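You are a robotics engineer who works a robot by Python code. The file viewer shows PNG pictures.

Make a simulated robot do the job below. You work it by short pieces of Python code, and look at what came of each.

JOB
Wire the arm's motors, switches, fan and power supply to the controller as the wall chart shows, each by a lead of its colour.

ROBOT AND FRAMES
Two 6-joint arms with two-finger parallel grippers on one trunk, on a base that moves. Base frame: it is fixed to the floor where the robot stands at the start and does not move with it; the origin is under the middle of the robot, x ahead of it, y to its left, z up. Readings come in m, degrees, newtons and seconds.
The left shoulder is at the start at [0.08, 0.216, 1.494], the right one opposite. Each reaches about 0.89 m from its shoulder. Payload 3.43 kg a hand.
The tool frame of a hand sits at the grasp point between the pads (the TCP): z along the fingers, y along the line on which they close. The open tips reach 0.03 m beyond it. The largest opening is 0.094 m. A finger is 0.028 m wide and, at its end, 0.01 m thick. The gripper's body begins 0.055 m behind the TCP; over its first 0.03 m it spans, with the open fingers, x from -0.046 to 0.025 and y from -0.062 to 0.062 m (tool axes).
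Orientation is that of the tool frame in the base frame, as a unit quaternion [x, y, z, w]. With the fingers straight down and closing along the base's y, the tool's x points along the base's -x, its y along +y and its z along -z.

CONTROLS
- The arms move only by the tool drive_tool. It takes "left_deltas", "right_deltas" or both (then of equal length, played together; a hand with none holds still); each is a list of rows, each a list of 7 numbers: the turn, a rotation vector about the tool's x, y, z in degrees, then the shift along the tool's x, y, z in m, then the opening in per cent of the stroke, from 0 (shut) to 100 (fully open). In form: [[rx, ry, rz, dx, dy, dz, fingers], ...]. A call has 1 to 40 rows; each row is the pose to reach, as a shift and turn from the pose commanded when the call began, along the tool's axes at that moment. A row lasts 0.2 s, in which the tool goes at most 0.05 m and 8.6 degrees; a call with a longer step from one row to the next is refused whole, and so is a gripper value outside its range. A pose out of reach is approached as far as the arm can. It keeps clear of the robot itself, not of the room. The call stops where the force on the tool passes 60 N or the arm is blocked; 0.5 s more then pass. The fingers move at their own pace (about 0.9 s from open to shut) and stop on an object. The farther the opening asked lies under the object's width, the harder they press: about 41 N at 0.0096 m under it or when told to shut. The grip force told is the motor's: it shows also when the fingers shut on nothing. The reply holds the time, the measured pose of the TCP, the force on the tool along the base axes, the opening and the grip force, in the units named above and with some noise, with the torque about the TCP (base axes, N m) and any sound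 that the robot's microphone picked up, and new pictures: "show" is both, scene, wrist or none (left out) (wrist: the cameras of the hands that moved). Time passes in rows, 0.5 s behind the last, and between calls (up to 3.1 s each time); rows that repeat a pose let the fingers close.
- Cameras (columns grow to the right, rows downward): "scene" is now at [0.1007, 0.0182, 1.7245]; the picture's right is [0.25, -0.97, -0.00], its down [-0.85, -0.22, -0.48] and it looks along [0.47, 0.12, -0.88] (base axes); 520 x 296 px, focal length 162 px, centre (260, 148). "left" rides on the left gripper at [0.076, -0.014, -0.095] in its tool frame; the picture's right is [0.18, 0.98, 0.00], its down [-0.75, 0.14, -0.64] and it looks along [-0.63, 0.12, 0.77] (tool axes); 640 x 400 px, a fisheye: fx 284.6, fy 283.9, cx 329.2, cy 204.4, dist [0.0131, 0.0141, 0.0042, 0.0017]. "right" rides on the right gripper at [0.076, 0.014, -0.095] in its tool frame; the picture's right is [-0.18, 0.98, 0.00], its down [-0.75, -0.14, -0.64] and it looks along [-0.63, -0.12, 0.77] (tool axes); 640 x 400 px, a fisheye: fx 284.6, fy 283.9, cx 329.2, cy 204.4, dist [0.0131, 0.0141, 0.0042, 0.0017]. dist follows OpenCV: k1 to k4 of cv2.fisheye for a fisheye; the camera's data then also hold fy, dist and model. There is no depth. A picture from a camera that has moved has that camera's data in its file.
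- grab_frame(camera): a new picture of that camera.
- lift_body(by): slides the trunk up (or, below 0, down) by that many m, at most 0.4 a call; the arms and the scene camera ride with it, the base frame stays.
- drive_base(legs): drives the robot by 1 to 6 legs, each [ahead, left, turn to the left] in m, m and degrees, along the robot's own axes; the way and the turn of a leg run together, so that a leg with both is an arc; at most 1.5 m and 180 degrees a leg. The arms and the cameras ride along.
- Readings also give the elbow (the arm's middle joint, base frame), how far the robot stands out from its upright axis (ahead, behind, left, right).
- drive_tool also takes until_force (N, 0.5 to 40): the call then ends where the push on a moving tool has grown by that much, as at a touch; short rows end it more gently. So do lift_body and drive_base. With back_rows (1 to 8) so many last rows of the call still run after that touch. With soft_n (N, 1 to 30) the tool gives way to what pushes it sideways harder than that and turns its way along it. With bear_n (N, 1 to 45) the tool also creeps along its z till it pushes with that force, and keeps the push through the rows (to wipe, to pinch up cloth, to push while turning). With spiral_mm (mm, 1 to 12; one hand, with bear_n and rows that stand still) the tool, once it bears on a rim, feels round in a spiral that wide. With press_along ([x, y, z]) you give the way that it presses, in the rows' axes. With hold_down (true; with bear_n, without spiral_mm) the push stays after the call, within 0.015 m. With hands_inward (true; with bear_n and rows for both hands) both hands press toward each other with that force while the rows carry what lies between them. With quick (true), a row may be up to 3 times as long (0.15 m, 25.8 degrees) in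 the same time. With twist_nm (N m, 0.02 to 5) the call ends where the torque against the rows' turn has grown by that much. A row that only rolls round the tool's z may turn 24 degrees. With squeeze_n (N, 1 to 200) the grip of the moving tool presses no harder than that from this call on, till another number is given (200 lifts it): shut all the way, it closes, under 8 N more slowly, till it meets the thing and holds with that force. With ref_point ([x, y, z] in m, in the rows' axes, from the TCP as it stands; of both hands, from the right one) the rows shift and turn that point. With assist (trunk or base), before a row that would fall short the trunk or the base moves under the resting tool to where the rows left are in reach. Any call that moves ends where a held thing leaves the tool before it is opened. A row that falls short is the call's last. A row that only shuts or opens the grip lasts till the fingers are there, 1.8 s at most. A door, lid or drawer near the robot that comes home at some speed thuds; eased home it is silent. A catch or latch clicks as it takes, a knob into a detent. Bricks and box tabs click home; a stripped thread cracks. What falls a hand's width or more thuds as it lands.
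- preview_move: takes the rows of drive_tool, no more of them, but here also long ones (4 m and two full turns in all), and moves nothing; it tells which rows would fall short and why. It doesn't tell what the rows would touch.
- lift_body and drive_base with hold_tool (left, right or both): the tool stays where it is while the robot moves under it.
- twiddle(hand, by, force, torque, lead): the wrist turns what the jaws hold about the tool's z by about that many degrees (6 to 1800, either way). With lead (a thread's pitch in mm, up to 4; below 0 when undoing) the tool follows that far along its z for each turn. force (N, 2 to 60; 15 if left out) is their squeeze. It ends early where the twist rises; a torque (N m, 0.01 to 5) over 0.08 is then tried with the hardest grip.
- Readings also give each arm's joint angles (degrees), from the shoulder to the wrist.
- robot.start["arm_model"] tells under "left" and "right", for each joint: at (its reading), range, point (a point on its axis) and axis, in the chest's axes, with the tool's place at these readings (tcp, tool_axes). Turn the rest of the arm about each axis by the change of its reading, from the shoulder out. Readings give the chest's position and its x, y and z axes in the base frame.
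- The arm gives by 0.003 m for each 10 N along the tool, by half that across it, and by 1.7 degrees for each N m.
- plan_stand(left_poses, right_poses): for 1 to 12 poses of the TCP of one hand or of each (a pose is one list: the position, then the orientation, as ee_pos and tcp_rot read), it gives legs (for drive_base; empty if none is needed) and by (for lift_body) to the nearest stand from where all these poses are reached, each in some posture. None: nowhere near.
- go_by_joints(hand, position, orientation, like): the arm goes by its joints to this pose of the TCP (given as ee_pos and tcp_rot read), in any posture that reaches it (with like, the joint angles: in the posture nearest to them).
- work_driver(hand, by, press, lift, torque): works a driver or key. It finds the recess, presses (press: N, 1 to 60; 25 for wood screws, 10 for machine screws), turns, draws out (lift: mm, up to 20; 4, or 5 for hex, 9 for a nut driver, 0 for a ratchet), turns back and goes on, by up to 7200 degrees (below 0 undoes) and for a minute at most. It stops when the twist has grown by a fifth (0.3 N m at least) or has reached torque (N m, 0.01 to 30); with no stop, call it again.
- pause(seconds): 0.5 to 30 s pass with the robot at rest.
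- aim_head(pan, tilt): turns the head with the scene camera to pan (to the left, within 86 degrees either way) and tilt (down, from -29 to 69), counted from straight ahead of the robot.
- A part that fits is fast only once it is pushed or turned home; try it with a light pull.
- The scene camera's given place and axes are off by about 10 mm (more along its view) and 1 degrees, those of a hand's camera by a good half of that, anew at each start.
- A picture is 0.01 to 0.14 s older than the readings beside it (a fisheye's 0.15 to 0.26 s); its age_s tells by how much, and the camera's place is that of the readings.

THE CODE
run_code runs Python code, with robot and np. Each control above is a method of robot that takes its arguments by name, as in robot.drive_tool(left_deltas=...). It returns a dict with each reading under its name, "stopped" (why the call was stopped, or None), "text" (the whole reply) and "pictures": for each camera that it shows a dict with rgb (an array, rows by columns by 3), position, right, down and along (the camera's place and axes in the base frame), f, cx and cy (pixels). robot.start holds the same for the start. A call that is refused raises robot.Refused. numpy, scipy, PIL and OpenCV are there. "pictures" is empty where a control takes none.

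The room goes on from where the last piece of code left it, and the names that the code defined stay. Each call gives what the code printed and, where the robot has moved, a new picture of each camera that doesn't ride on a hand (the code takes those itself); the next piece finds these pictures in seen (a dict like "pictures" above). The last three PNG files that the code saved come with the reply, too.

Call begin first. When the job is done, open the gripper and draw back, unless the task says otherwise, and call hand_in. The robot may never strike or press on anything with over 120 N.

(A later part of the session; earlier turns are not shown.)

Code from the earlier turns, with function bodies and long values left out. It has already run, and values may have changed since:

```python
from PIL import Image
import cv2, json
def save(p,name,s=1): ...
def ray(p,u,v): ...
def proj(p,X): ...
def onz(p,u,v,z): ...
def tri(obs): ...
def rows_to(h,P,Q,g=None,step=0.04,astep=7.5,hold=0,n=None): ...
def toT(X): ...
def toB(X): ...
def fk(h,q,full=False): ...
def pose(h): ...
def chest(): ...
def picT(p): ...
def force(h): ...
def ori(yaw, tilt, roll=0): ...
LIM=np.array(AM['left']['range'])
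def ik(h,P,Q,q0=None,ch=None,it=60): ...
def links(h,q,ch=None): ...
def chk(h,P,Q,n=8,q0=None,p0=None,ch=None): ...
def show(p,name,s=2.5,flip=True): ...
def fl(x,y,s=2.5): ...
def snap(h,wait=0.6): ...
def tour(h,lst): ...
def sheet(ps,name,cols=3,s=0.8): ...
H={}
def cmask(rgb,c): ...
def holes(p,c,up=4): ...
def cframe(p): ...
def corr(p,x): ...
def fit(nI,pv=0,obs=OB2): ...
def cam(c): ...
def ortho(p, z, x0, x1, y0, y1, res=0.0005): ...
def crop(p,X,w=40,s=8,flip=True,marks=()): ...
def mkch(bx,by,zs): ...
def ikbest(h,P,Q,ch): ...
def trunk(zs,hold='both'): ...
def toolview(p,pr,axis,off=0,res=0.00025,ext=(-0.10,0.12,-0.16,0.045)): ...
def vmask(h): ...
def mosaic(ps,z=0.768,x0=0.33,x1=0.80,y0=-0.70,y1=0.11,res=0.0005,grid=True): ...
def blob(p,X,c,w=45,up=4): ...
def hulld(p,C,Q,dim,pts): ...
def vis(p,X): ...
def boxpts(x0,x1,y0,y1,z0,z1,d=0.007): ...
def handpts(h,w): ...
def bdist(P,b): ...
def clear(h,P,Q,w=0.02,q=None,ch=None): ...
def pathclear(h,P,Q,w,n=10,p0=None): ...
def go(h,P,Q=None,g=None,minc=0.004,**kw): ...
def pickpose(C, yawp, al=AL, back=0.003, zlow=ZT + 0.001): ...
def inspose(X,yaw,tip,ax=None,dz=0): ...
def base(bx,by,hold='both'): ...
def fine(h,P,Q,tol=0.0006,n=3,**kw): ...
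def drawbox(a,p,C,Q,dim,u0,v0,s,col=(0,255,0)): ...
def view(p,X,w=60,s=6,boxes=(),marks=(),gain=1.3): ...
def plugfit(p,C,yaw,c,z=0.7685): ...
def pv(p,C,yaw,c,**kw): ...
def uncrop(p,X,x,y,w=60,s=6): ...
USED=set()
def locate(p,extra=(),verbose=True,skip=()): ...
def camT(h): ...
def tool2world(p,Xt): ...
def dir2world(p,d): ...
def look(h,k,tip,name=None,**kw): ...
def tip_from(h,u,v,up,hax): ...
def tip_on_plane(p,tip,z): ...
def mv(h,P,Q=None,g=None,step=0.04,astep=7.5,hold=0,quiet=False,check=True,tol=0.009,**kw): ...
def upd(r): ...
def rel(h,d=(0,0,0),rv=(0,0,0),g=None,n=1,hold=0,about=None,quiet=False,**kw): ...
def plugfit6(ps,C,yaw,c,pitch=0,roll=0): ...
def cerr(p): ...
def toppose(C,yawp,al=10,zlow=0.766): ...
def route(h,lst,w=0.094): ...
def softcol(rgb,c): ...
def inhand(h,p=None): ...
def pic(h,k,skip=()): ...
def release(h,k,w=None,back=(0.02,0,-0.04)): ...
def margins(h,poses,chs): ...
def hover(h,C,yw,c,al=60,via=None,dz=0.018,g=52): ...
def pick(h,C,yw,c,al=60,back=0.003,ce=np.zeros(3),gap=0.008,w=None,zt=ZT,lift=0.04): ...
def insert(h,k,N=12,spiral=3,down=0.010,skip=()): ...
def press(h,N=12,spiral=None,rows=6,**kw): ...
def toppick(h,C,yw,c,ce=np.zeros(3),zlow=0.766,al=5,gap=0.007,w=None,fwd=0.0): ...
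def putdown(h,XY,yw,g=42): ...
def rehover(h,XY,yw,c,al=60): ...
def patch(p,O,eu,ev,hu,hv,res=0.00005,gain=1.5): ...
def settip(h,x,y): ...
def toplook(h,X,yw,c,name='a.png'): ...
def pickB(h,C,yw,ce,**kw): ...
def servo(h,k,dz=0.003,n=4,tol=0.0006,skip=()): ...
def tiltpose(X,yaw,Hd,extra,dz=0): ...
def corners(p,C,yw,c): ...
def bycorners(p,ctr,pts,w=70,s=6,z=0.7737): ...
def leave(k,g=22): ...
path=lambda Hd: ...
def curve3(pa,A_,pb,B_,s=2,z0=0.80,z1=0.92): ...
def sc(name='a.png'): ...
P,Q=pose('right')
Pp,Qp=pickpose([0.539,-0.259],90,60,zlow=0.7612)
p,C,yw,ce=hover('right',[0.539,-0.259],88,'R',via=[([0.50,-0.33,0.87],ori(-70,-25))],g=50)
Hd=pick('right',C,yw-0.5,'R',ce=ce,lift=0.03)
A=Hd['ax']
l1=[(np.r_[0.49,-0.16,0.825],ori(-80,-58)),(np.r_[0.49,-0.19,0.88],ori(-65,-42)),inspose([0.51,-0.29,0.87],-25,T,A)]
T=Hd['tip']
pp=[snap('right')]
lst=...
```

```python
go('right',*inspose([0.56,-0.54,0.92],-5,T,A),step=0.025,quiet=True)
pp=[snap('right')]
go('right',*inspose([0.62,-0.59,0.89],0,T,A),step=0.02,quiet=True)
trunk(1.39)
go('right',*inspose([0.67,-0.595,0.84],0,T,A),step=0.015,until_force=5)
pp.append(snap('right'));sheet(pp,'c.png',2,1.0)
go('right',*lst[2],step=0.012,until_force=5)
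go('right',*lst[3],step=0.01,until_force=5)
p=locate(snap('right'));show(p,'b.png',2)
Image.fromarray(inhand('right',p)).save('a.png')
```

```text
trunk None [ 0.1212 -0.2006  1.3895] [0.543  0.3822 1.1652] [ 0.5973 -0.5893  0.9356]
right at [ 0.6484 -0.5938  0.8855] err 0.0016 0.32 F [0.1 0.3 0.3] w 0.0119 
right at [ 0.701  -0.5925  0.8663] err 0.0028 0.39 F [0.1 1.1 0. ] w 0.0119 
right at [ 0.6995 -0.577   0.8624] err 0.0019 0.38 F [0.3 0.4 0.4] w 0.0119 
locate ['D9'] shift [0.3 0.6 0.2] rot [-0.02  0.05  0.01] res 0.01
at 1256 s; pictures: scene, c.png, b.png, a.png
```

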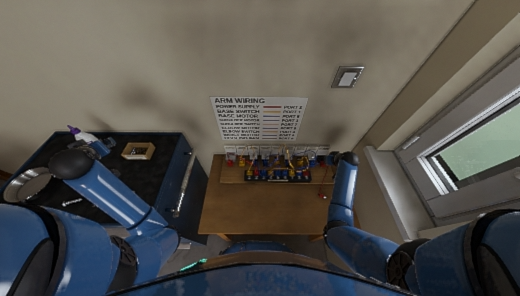

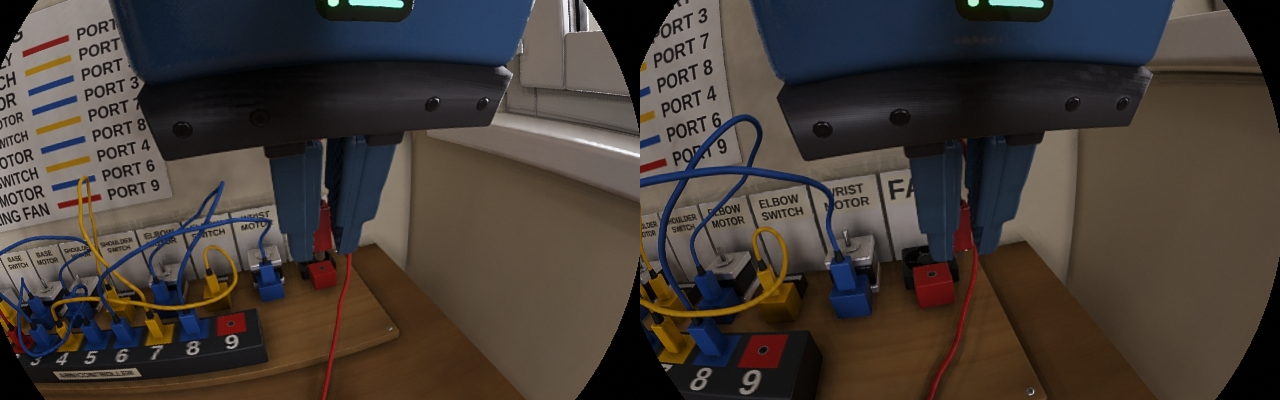

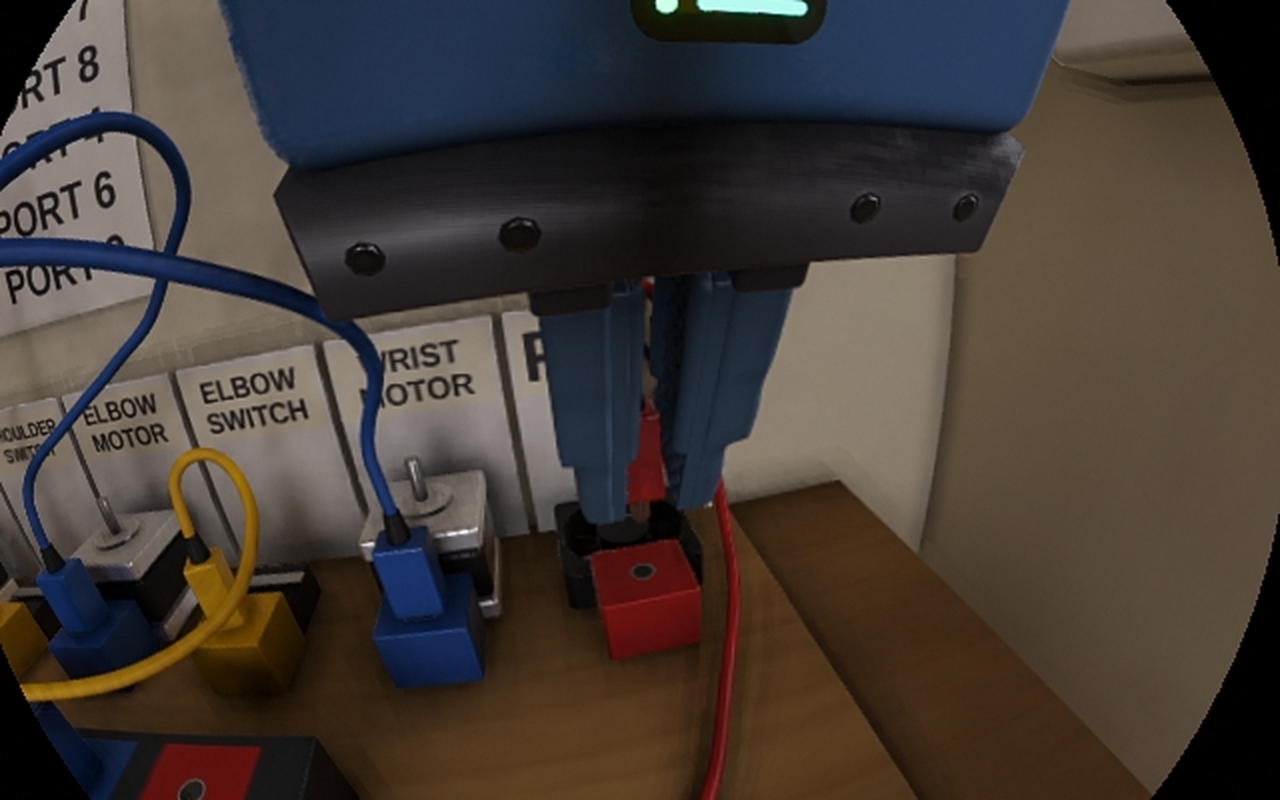

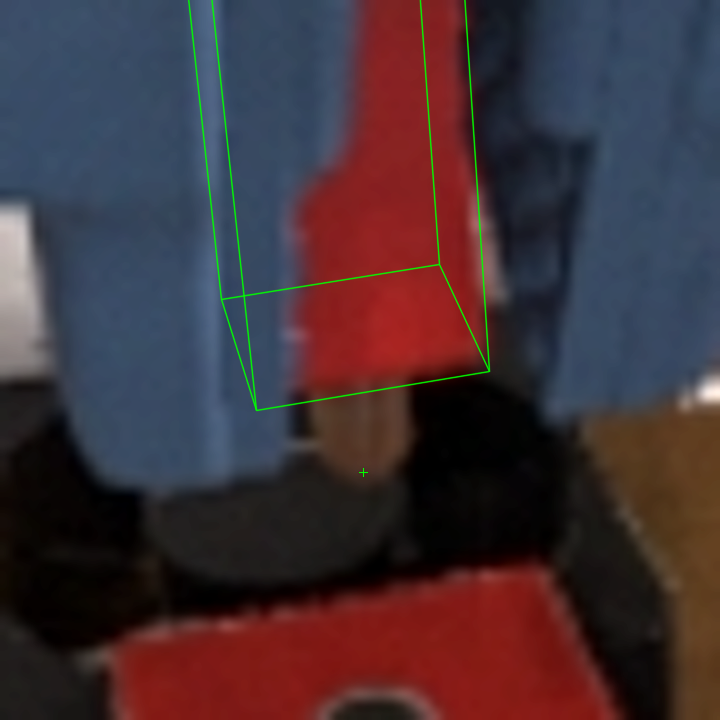

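```python
settip('right',364,474)
ok,e=insert('right','D9',N=12,spiral=3,down=0.008)
```

```text
tip [0.0048 0.0002 0.0498]
locate ['D9'] shift [0.3 0.6 0.2] rot [-0.02  0.05  0.01] res 0.01
  tip-hole [-0.6 -0.7 19.6]
  tip-hole [-0.8 -0.5  9.9]
  tip-hole [-0.3  0.8  2.9]
  tip-hole [ 0.1 -0.1  3.4]
tip-hole [ 0.1 -0.1  3.3]
right moved [-3.   1.6 -8.7] F [-0.9  1.4  2.2] w 0.0119 
tip-hole [-0.2 -0.3 -3.3]
   >> heard: snap
press moved [-0.3  0.9 -5.8] F [-1.4  1.8  1.7] w 0.0119 stopped in row 6 (right hand): it sank and bears again, or is held from two sides; the com
tip-hole [-0.1 -0.4 -9.7]
SNAP
at 1267 s; pictures: scene, a.png
```

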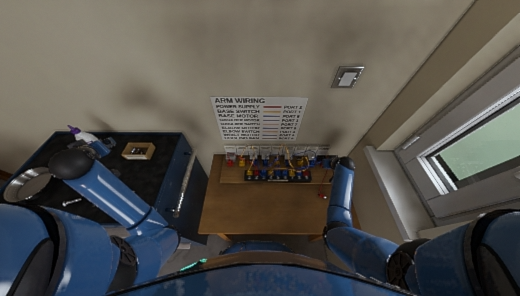

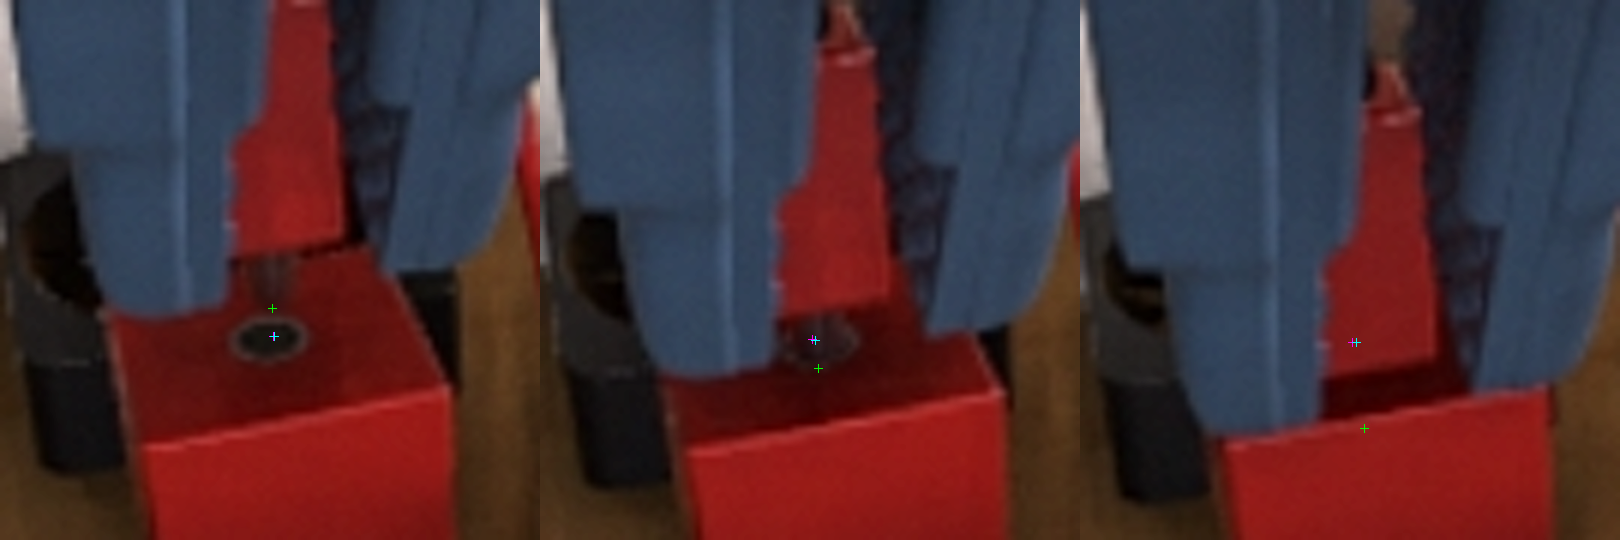

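```python
rel('right',g=22,hold=3);USED.add('D9')
rel('right',[-0.02,0,0.03],n=4,until_force=5)
rel('right',[-0.025,0.0,0.05],n=4,until_force=5)
rel('right',[-0.06,0.0,0.015],n=4,until_force=5)
p1=snap('right')
go('right',[0.53,-0.54,0.92],ori(-5,15),g=55,quiet=True)
trunk(1.44)
go('right',[0.50,-0.52,0.88],ori(-15,-10),quiet=True)
p=locate(snap('right'));show(p,'b.png',2);show(p1,'a.png',1.5)
```

```text
right moved [ 0.1  0.  -0.3] F [-0.3  0.7 -0.5] w 0.0208 
right moved [-19.   -1.   27.4] F [ 0.3 -0.1  0.1] w 0.0208 
right moved [-23.7  -0.2  52.1] F [-0.7  0.1  0.2] w 0.0208 
right moved [-60.8   1.3  14.1] F [0.7 0.4 0. ] w 0.0208 
trunk None [ 0.1196 -0.1997  1.4367] [0.5433 0.3816 1.1664] [ 0.5291 -0.5398  0.9192]
no holes
at 1281 s; pictures: scene, b.png, a.png
```

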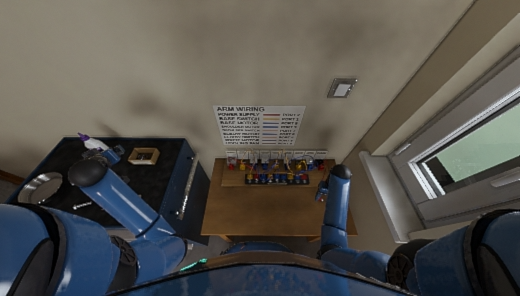

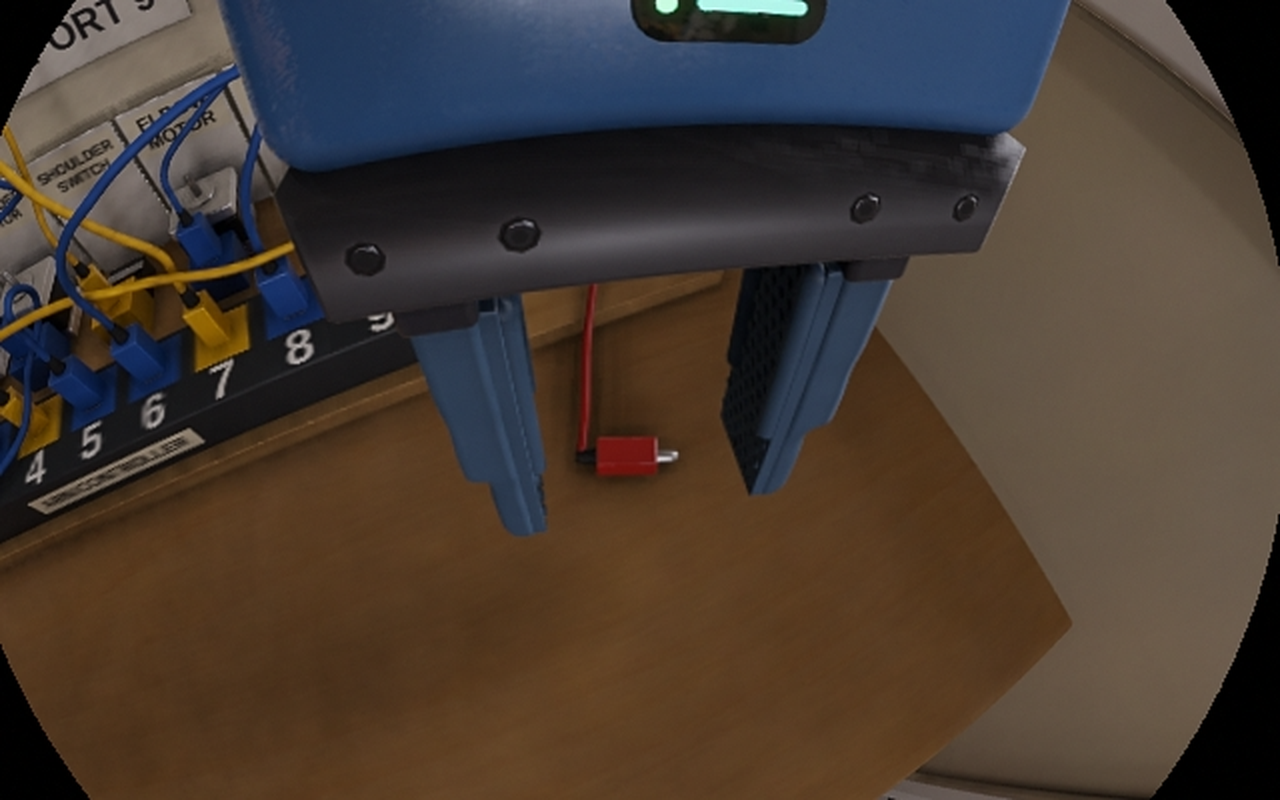

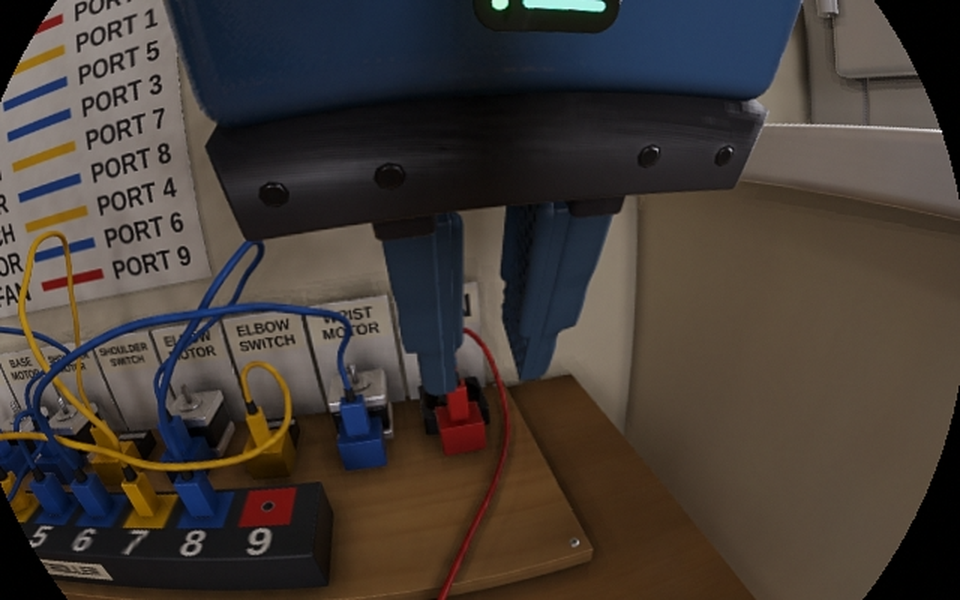

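```python
X=onz(p,*fl(627,455,2),0.7737);C,yw=plugfit(p,X,247,'R')
Image.fromarray(pv(p,C,yw,'R',w=70,s=6)).save('a.png')
tp=toppose(C,yw,5,0.766);tl=toppose(C,yw,15,0.766)
print(LIM)
print(route('right',[([0.52,-0.52,0.88],ori(25,-10)),(tl[0]+[0,0,0.05],tl[1]),(tp[0]+[0,0,0.006],tp[1]),(tp[0]+[0,0,0.05],tp[1]),([0.50,-0.51,0.845],ori(0,-5)),([0.49,-0.46,0.84],ori(-75,-5))],w=0.05))
for XY in ([0.49,-0.44],[0.50,-0.42]):
    print(XY)
    margins('right',[pickpose(XY,y,60) for y in (100,110,115,120,125,130)],[(0.12,-0.2,z) for z in (1.41,1.42,1.43)])
    print([clear('right',*pickpose(XY,y,60),0.02)[2] for y in (100,120)])
```

```text
plug [ 0.5332 -0.5358  0.7685] 246.2 res 0.19
[[-107.  107.]
 [ -66.  124.]
 [   0.    0.]
 [   2.  147.]
 [-164.  164.]
 [-115.  115.]
 [-172.  172.]]
[ 0.52 -0.52  0.88] [  14.    1.    0.   97.   -7. -105.  -40.] 0.0002 7.3 (0.0854, 'finger', 'table')
[ 0.536 -0.529  0.849] [ 10.   1.   0.  90. -15. -95. -77.] 0.0 10.7 (0.052, 'finger', 'board')
[ 0.534 -0.533  0.803] [ 17.   1.   0.  83.  -5. -85. -82.] 0.0002 21.5 (0.0095, 'finger', 'table')
[ 0.534 -0.533  0.847] [ 17.  -0.   0.  92.  -5. -93. -83.] 0.0001 22.1 (0.0139, 'finger', 'table')
[ 0.5   -0.51   0.845] [ 17.  -4.   0.  96.  -1. -97. -17.] 0.0 18.0 (0.0514, 'finger', 'table')
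[ 0.49 -0.46  0.84] [ 12.  -9.   0. 100.   4. -93.  64.] 0.0 17.9 (0.0464, 'finger', 'table')
True
[0.49, -0.44]
(0.12, -0.2, 1.41) [6, 5, 5, 6, 9, -50]
(0.12, -0.2, 1.42) [8, 8, 9, 12, -50, -51]
(0.12, -0.2, 1.43) [11, 12, -50, -50, -51, -51]
[(0.0168, 'body', 'table'), (0.0318, 'wrist', 'sill')]
[0.5, -0.42]
(0.12, -0.2, 1.41) [8, 6, 7, 7, 12, -50]
(0.12, -0.2, 1.42) [10, 9, 10, -50, -50, -51]
(0.12, -0.2, 1.43) [12, 13, -50, -50, -51, -52]
[(0.0283, 'wrist', 'sill'), (0.0487, 'wrist', 'board')]
at 1281 s; pictures: a.png
```

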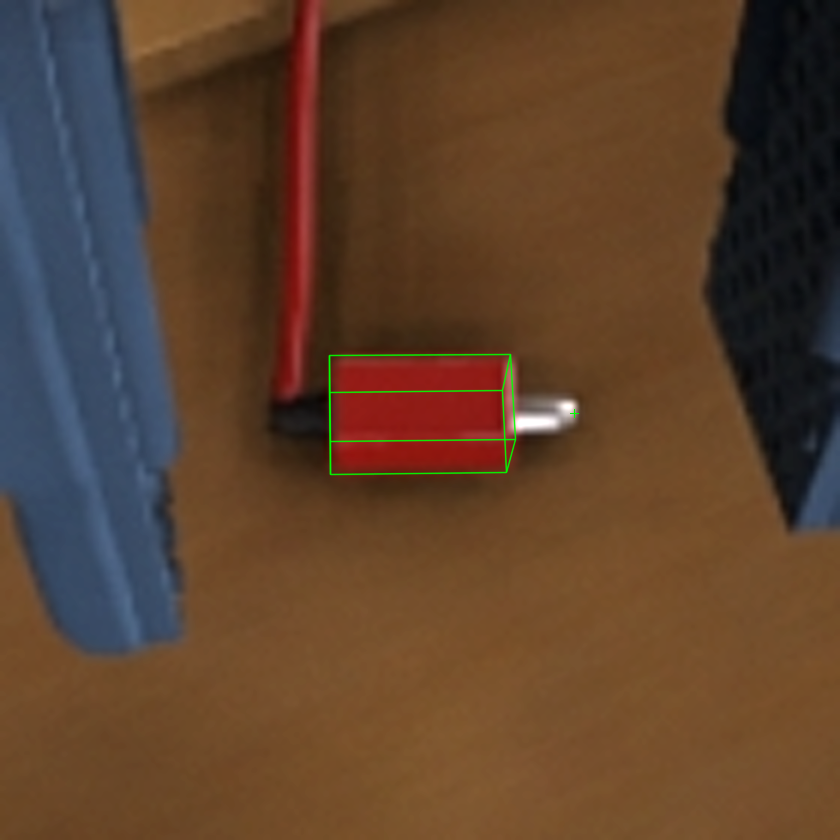

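```python
go('right',[0.52,-0.52,0.87],ori(25,-8),quiet=True)
p,C,yw,ce=toplook('right',C,yw,'R');print(ce)
```

```text
no holes
plug [ 0.5339 -0.5366  0.7685] 247.1 res 0.16
[ 0.0019 -0.0004 -0.0014]
at 1285 s; pictures: scene, a.png
```

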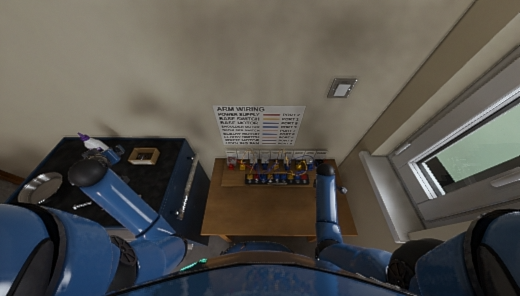

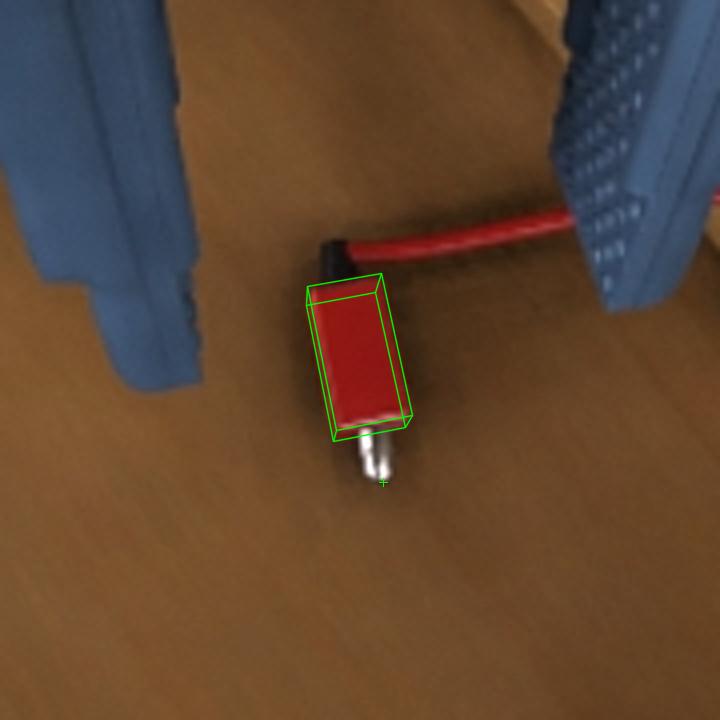

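```python
toppick('right',C,yw,'R',ce,zlow=0.766,fwd=0.002)
go('right',[0.50,-0.52,0.84],ori(0,-5),quiet=True)
go('right',[0.495,-0.46,0.835],ori(-60,-5),quiet=True);print(force('right'))
putdown('right',[0.50,-0.42],105,g=44)
p=locate(snap('right'));show(p,'b.png',2)
```

```text
right at [ 0.5332 -0.5366  0.7964] err 0.0014 0.43 F [0.  1.1 0.6] w 0.0198 
dz -0.0007
right moved [ 0.1  0.  -0.3] F [-1.   0.6 -0.5] w 0.0117 
[-0.6005  0.3733  0.7   ]
right moved [-1.  -0.3 -7.9] F [-0.8 -0.1  0.3] w 0.0117 stopped in row 6 (right hand): the force on the tool changed by as muc
down 0.0002
locate ['P9'] shift [-0.2 -0.4  0.1] rot [-0.02 -0.03  0.02] res 0.01
at 1303 s; pictures: scene, b.png
```

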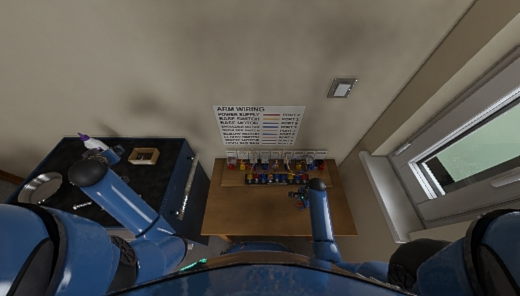

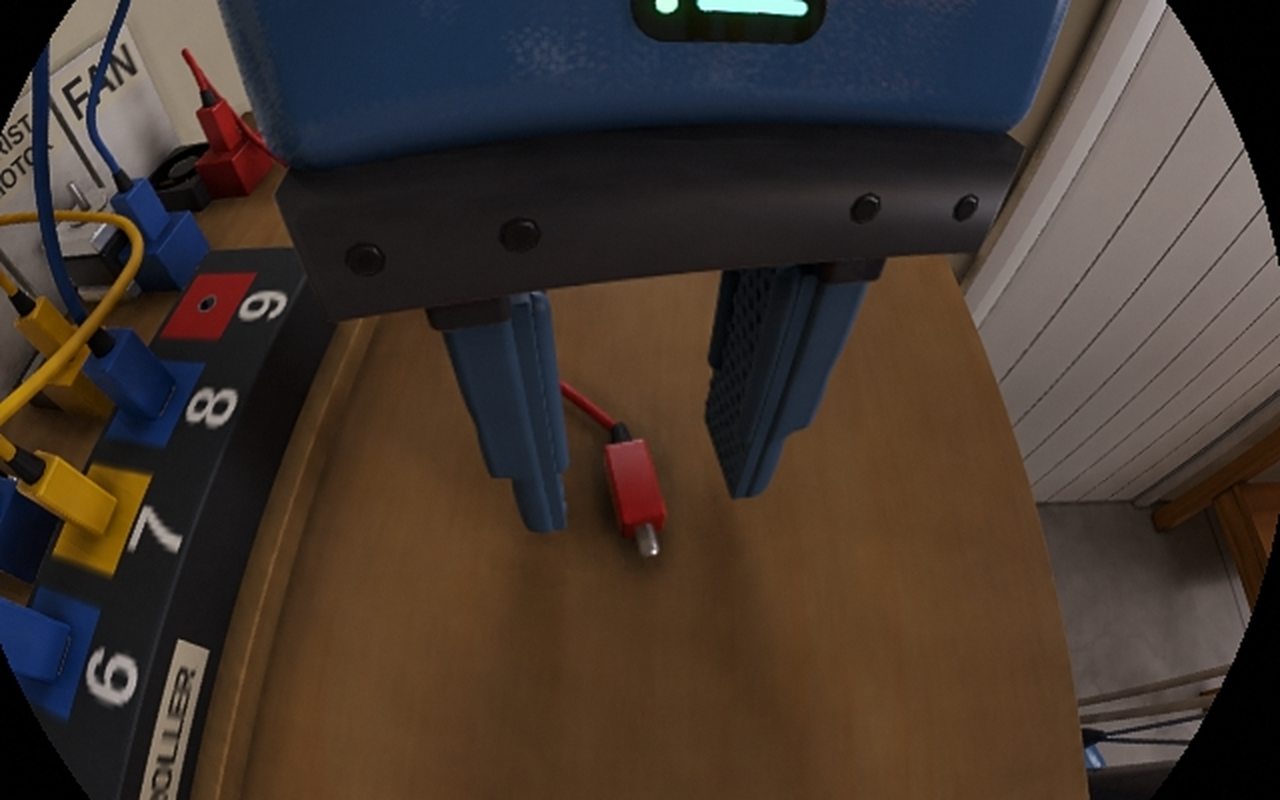

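```python
X=onz(p,*fl(634,480,2),0.7737);C,yw=plugfit(p,X,107,'R')
rel('right',[0,0,0.008],n=2,g=52,quiet=True)
Pp,Qp=pickpose(C,yw,60,zlow=0.7612)
print(clear('right',Pp+[0,0,0.022],Qp,0.05,chk('right',Pp+[0,0,0.022],Qp)[0]))
go('right',Pp+[0,0,0.022],Qp,astep=6,quiet=True,minc=0.008)
p=locate(snap('right'));C2,yw2=plugfit(p,C,yw,'R');ce=cerr(p);print(ce,force('right'),chk('right',Pp,Qp))
Image.fromarray(pv(p,C2,yw2,'R',w=70,s=6)).save('a.png')
```

```text
plug [ 0.4989 -0.4239  0.7685] 105.2 res 0.72
[(0.0139, 'arm', 'sill'), (0.0207, 'finger', 'table'), (0.0239, 'wrist', 'sill'), (0.0365, 'body', 'table'), (0.126, 'cam', 'ctrl')]
locate ['P9'] shift [-0.3 -0.2 -0.3] rot [-0.01 -0.02  0.02] res 0.01
plug [ 0.5006 -0.4257  0.7685] 107.7 res 0.48
[ 0.0021 -0.0006 -0.0004] [ 0.8823 -0.3487  0.4   ] (array([ 29.8241,  24.2594,   0.    ,  25.9591,  38.3831, -98.5818,
        33.4336]), 0.00016011944570787793, 9.46142641765664)
at 1307 s; pictures: scene, a.png
```

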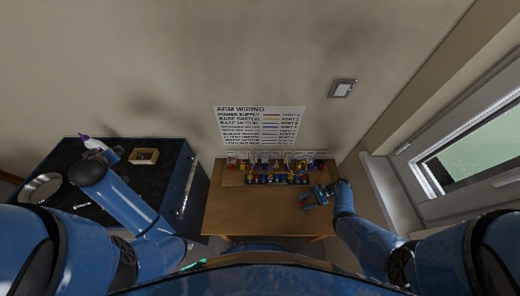

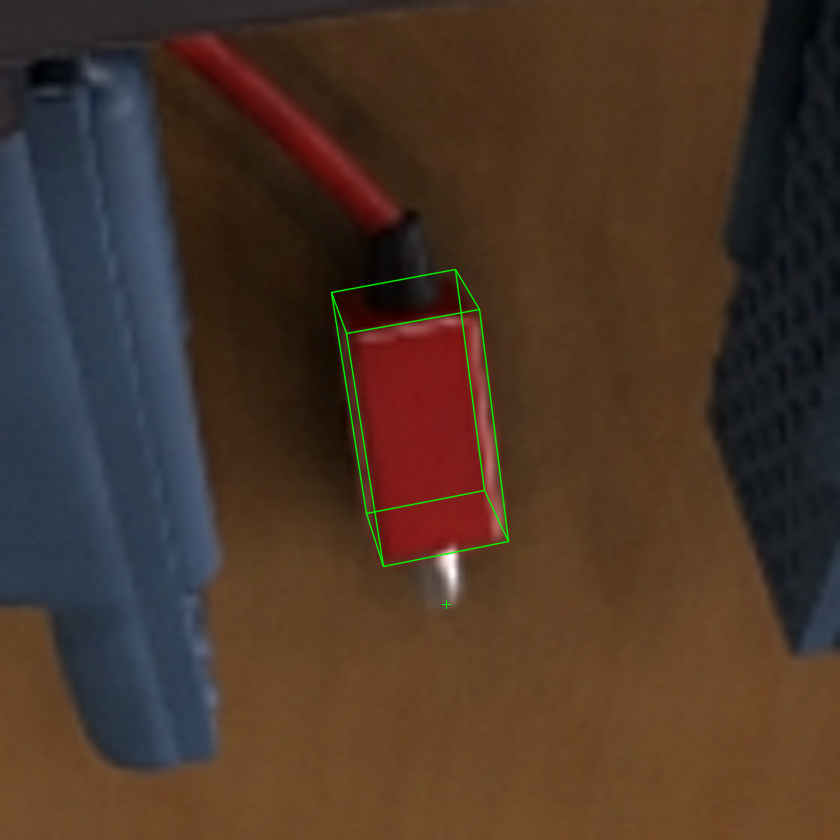

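```python
C,yw=C2,yw2
Pp,Qp=pickpose(C,yw,60,zlow=0.7605);q_,e_,m_=chk('right',Pp,Qp);cl=clear('right',Pp,Qp,0.02,q_);print(q_.round(0),e_,m_,cl)
assert [c for c in cl if c[1]=='arm'][0][0]>0.008 and e_<0.001
Hd=pick('right',C,yw,'R',ce=ce,lift=0.022);Hd['hax']+=0.0003
Image.fromarray(inhand('right')).save('a.png')
T=Hd['tip'];A=Hd['ax'];P,Q=pose('right')
lst=[(P+[0,0.01,0.015],ori(-62,-38)),inspose([0.53,-0.45,0.82],-20,T,A),inspose([0.59,-0.475,0.82],10,T,A),inspose(H['P9'],15,T,A,dz=0.012)]
print(route('right',lst,w=0.013))
```

```text
[ 29.  33.   0.   8.  37. -92.  27.] 0.0009565629752970693 6.192027188796736 [(-0.002, 'finger', 'table'), (0.0138, 'body', 'table'), (0.02, 'arm', 'sill'), (0.03, 'wrist', 'sill'), (0.1046, 'cam', 'ctrl')]
Traceback (most recent call last):
  File "code167", line 4, in <module>
    Hd=pick('right',C,yw,'R',ce=ce,lift=0.022);Hd['hax']+=0.0003
  File "code50", line 15, in pick
    mv(h,Pp+[0,0,-0.003],Qp,step=0.002,until_force=2.5)
    ~~^^^^^^^^^^^^^^^^^^^^^^^^^^^^^^^^^^^^^^^^^^^^^^^^^
  File "code35", line 7, in mv
    if e>0.002 or m<0.5: raise RuntimeError(f'{h} unreachable {qq.round(0)} e={e:.4f} margin={m:.1f}')
                         ^^^^^^^^^^^^^^^^^^^^^^^^^^^^^^^^^^^^^^^^^^^^^^^^^^^^^^^^^^^^^^^^^^^^^^^^^^^^^
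RuntimeError: right unreachable [ 29.  31.   0.  12.  36. -94.  28.] e=0.0027 margin=10.2
at 1309 s; pictures: scene
```

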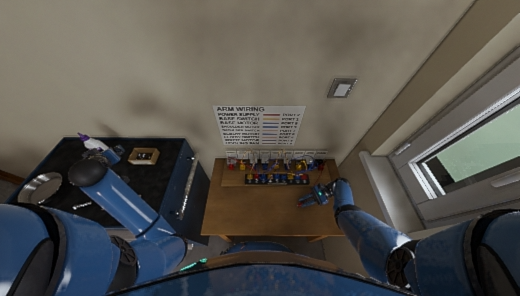

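```python
rel('right',[0,0,0.006],n=2,g=45,quiet=True)
trunk(1.421)
p=locate(snap('right'));C,yw=plugfit(p,C,yw,'R');ce=cerr(p);print(ce)
Pp,Qp=pickpose(C,yw,60,zlow=0.7575);q_,e_,m_=chk('right',Pp,Qp);cl=clear('right',Pp,Qp,0.02,q_);print(q_.round(0),e_,m_,cl)
assert [c for c in cl if c[1]=='arm'][0][0]>0.008 and e_<0.001
Hd=pick('right',C,yw,'R',ce=ce,lift=0.022);Hd['hax']+=0.0003
Image.fromarray(inhand('right')).save('a.png')
T=Hd['tip'];A=Hd['ax'];P,Q=pose('right')
lst=[(P+[0,0.01,0.015],ori(-62,-38)),inspose([0.53,-0.45,0.82],-20,T,A),inspose([0.59,-0.475,0.82],10,T,A),inspose(H['P9'],15,T,A,dz=0.012)]
print(route('right',lst,w=0.013))
```

```text
trunk None [ 0.121  -0.2004  1.4228] [0.544  0.3809 1.1682] [ 0.5048 -0.4455  0.8081]
locate ['P9'] shift [ 0.8 -0.2  0.7] rot [-0.02  0.07 -0.  ] res 0.02
plug [ 0.4997 -0.4251  0.7685] 107.8 res 0.51
[0.0011 0.0001 0.0008]
[  29.   23.    0.   31.   37. -102.   35.] 0.00016854735638928235 6.232806833655204 [(-0.005, 'finger', 'table'), (0.0108, 'body', 'table'), (0.0219, 'arm', 'sill'), (0.0319, 'wrist', 'sill'), (0.1026, 'cam', 'ctrl')]
right at [ 0.5055 -0.4461  0.788 ] err 0.0034 0.22 F [ 0.2 -0.1  2. ] w 0.0206 stopped in row 10 (right hand): the force on the tool changed by as mu
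corner z 0.7609
right moved [ 0.  -1.1 -0.5] F [-0.8 -0.8  0.6] w 0.0118 
[ 0.505 -0.437  0.826] [  20.    7.    0.   76.   26. -110.   45.] 0.0 4.2 (0.02, 'arm', 'sill')
[ 0.51  -0.443  0.864] [ -2. -22.   0. 113. -12. -63.  25.] 0.0 7.2 (0.0335, 'finger', 'table')
[ 0.569 -0.479  0.864] [ 17. -12.   0. 105.  14. -67. -29.] 0.0 34.3 (0.0438, 'finger', 'ctrl')
[ 0.629 -0.464  0.859] [ 13.  -3.   0.  95.  15. -66. -31.] 0.0001 42.9 (0.0232, 'finger', 'ctrl')
True
at 1319 s; pictures: scene, a.png
```

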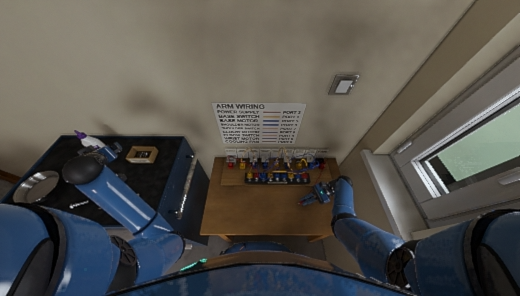

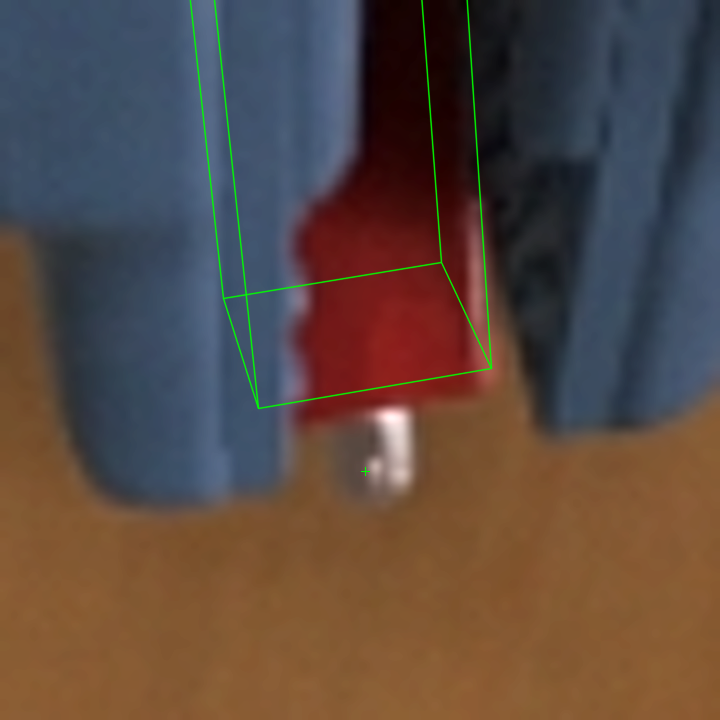

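```python
go('right',*lst[0],quiet=True);go('right',*lst[1]);trunk(1.39)
go('right',*lst[2],step=0.015,until_force=4)
p=locate(snap('right'));show(p,'b.png',2)
Image.fromarray(inhand('right',p)).save('a.png')
```

```text
right at [ 0.5102 -0.4434  0.8628] err 0.0015 0.21 F [-0.4 -0.3 -0.2] w 0.0115 
trunk None [ 0.1199 -0.2009  1.3898] [0.5435 0.3807 1.1685] [ 0.5102 -0.4433  0.8631]
right at [ 0.5699 -0.4782  0.8641] err 0.0008 0.42 F [-1.   0.1  0. ] w 0.0115 
no holes
at 1328 s; pictures: scene, b.png, a.png
```

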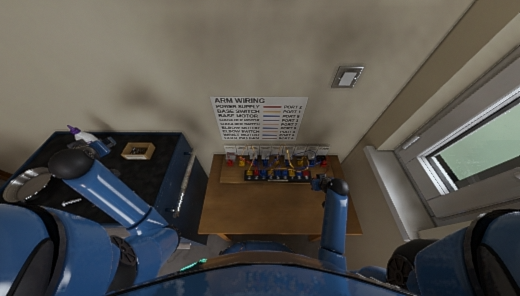

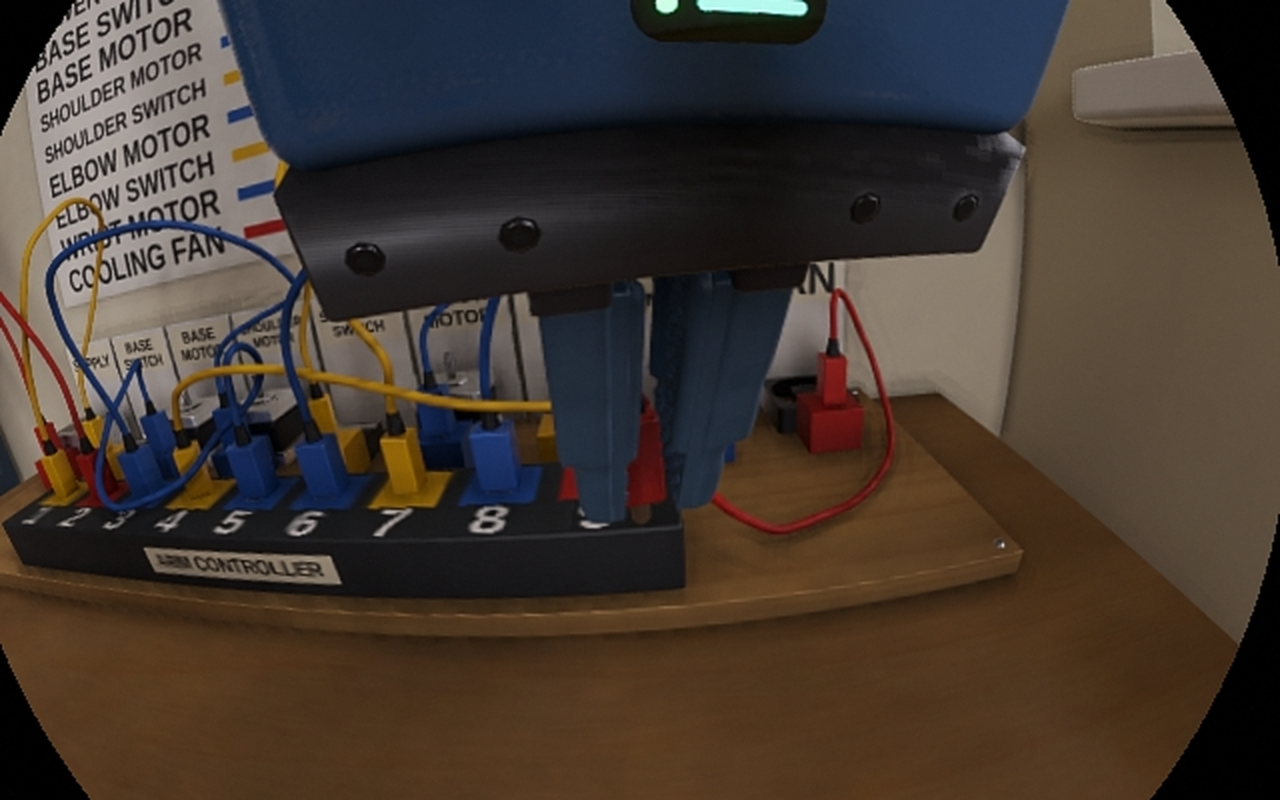

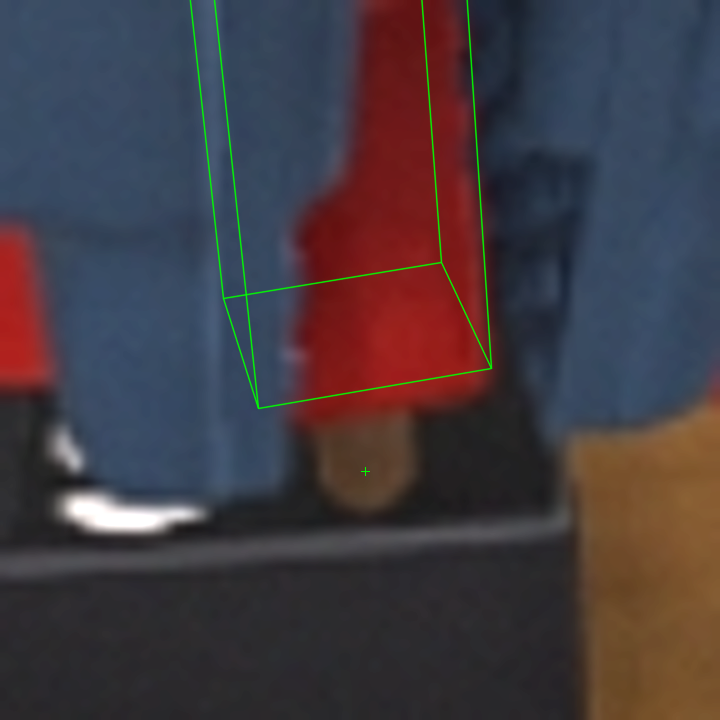

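```python
settip('right',368,503);T=Hd['tip']
go('right',*inspose(H['P9']+[-0.015,-0.002,0],10,T,A,dz=0.013),step=0.01,until_force=4)
go('right',*inspose(H['P9'],10,T,A,dz=0.012),step=0.006,until_force=4)
p=locate(snap('right'));show(p,'b.png',2)
im,e=pic('right','P9');Image.fromarray(im).save('a.png')
```

```text
tip [0.0051 0.0001 0.0504]
right at [ 0.6144 -0.4634  0.8632] err 0.0018 0.42 F [ 0.1 -0.2  0.8] w 0.0115 
right at [ 0.6261 -0.4641  0.859 ] err 0.0037 0.34 F [ 0.9 -0.5 -0.6] w 0.0115 
locate ['P9'] shift [0.1 0.6 0.2] rot [-0.02  0.05  0.01] res 0.01
no holes
tip-hole [-2.1 -2.9  9.6]
at 1332 s; pictures: scene, b.png, a.png
```

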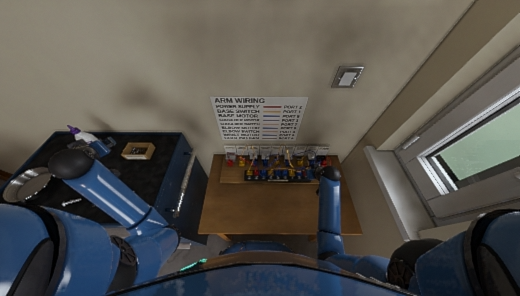

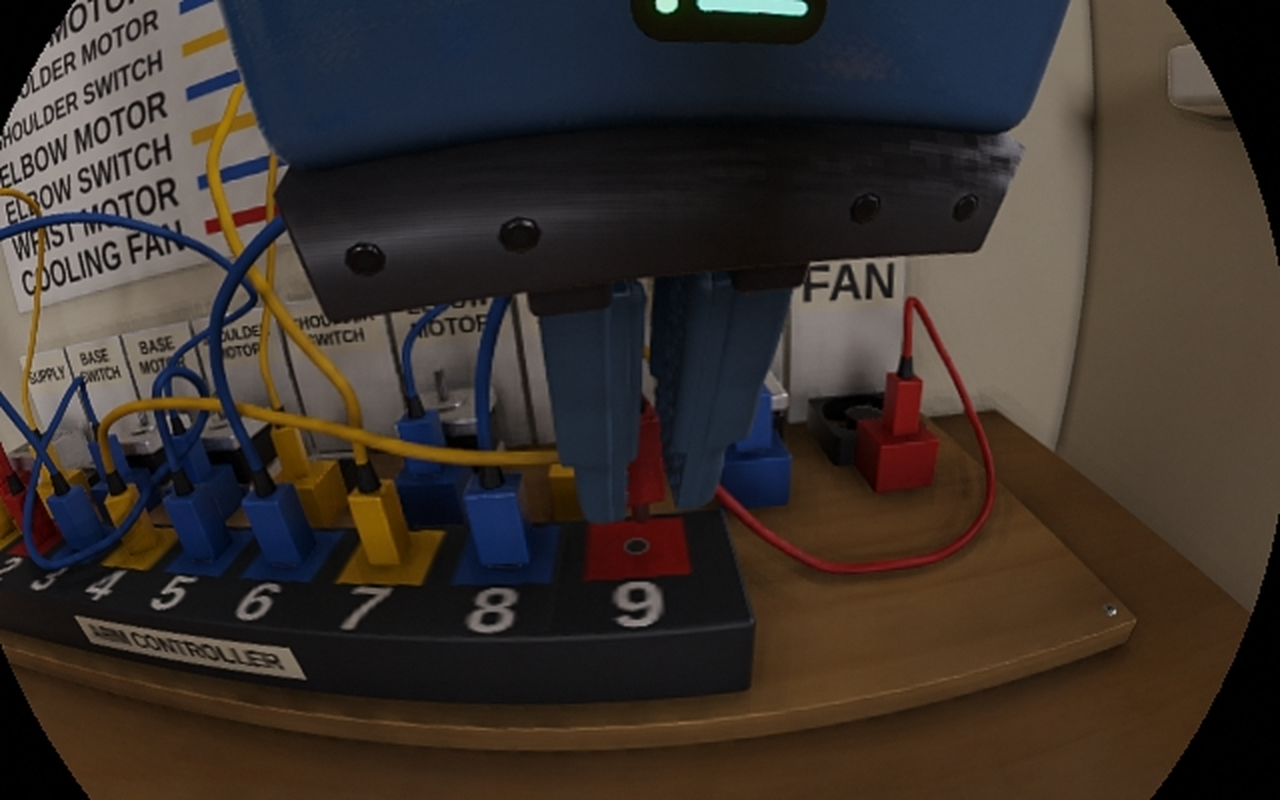

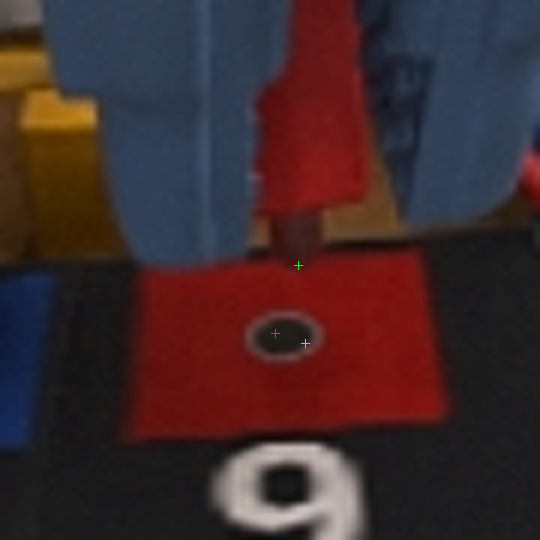

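```python
ok,e=insert('right','P9',N=12,spiral=3,down=0.008)
```

```text
locate ['P9'] shift [0.2 0.6 0.3] rot [-0.02  0.05  0.01] res 0.01
  tip-hole [-1.9 -2.2  9.9]
no holes
  tip-hole [0.3 0.5 3.7]
no holes
tip-hole [0.1 0.5 3.5]
right moved [-1.9 -2.1 -7.8] F [-0.2  1.6  3. ] w 0.0115 
no holes
tip-hole [ 1.2  0.3 -2.5]
   >> heard: snap
press moved [-1.1  2.2 -6.8] F [-0.6  0.2  1.5] w 0.0115 stopped in row 6 (right hand): it sank and bears again, or is held from two sides; the com
no holes
tip-hole [ -0.1  -0.2 -10.4]
SNAP
at 1340 s; pictures: scene, a.png
```

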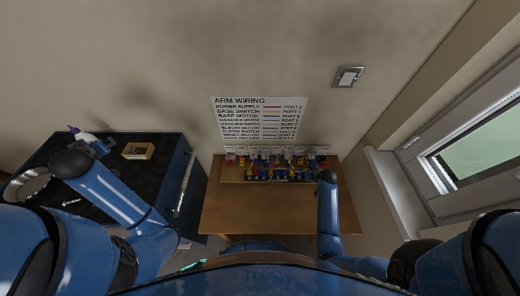

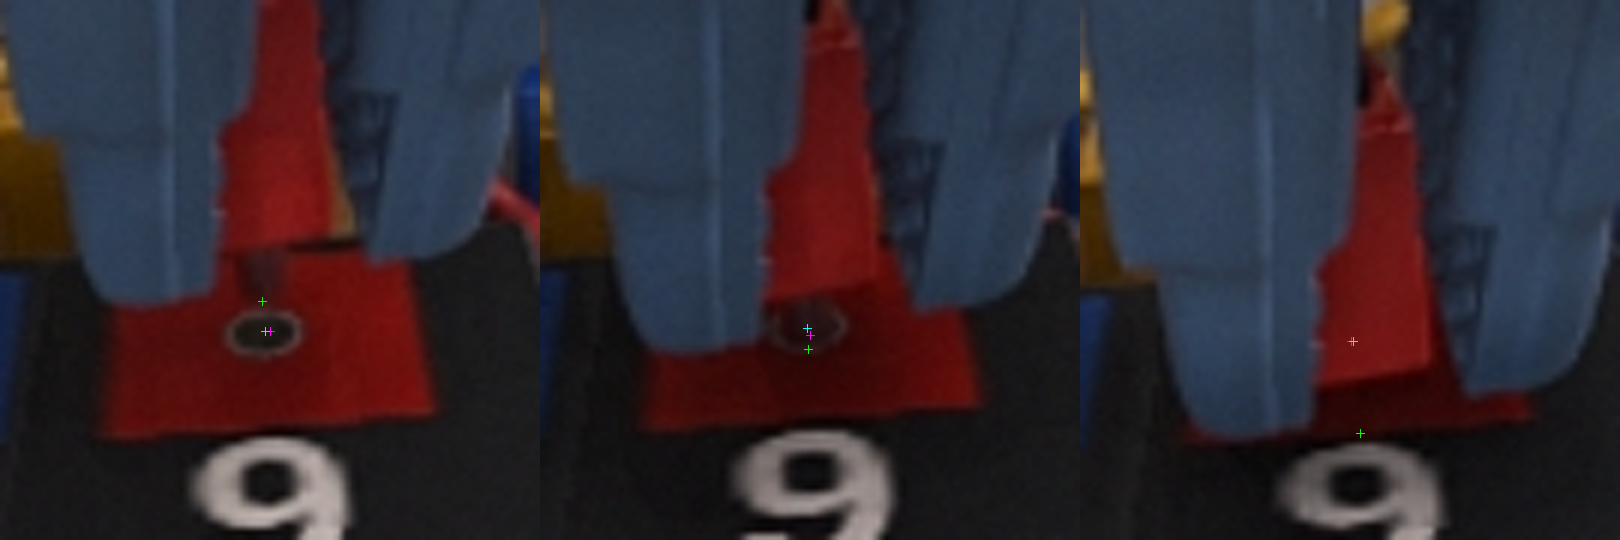

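```python
leave('P9',g=22)
V=[]
go('right',[0.52,-0.49,0.875],ori(0,35),g=100,quiet=True);V.append(snap('right'))
go('right',[0.52,-0.36,0.875],ori(0,35),quiet=True);V.append(snap('right'))
go('right',[0.53,-0.23,0.875],ori(10,33),quiet=True);V.append(snap('right'))
def crop(p,name,box=(160,110,500,300),s=4.5,gain=1.5):
    a=p['rgb'][::-1,::-1][box[1]:box[3],box[0]:box[2]]
    Image.fromarray(np.clip(cv2.resize(a,None,fx=s,fy=s,interpolation=cv2.INTER_CUBIC)*gain,0,255).astype(np.uint8)).save(name)
for q,n in zip(V,'abc'): crop(q,n+'.png',(80,110,480,310),3.8)
```

```text
right moved [ 0.6  0.  -0.5] F [-0.4  0.3 -0.8] w 0.0206 
right moved [-19.4  -2.4  25.7] F [ 0.9 -0.2  0.3] w 0.0206 
right moved [-60.9  -4.5  18.9] F [0.2 0.2 0.1] w 0.0206
at 1352 s; pictures: scene, a.png, b.png, c.png
```

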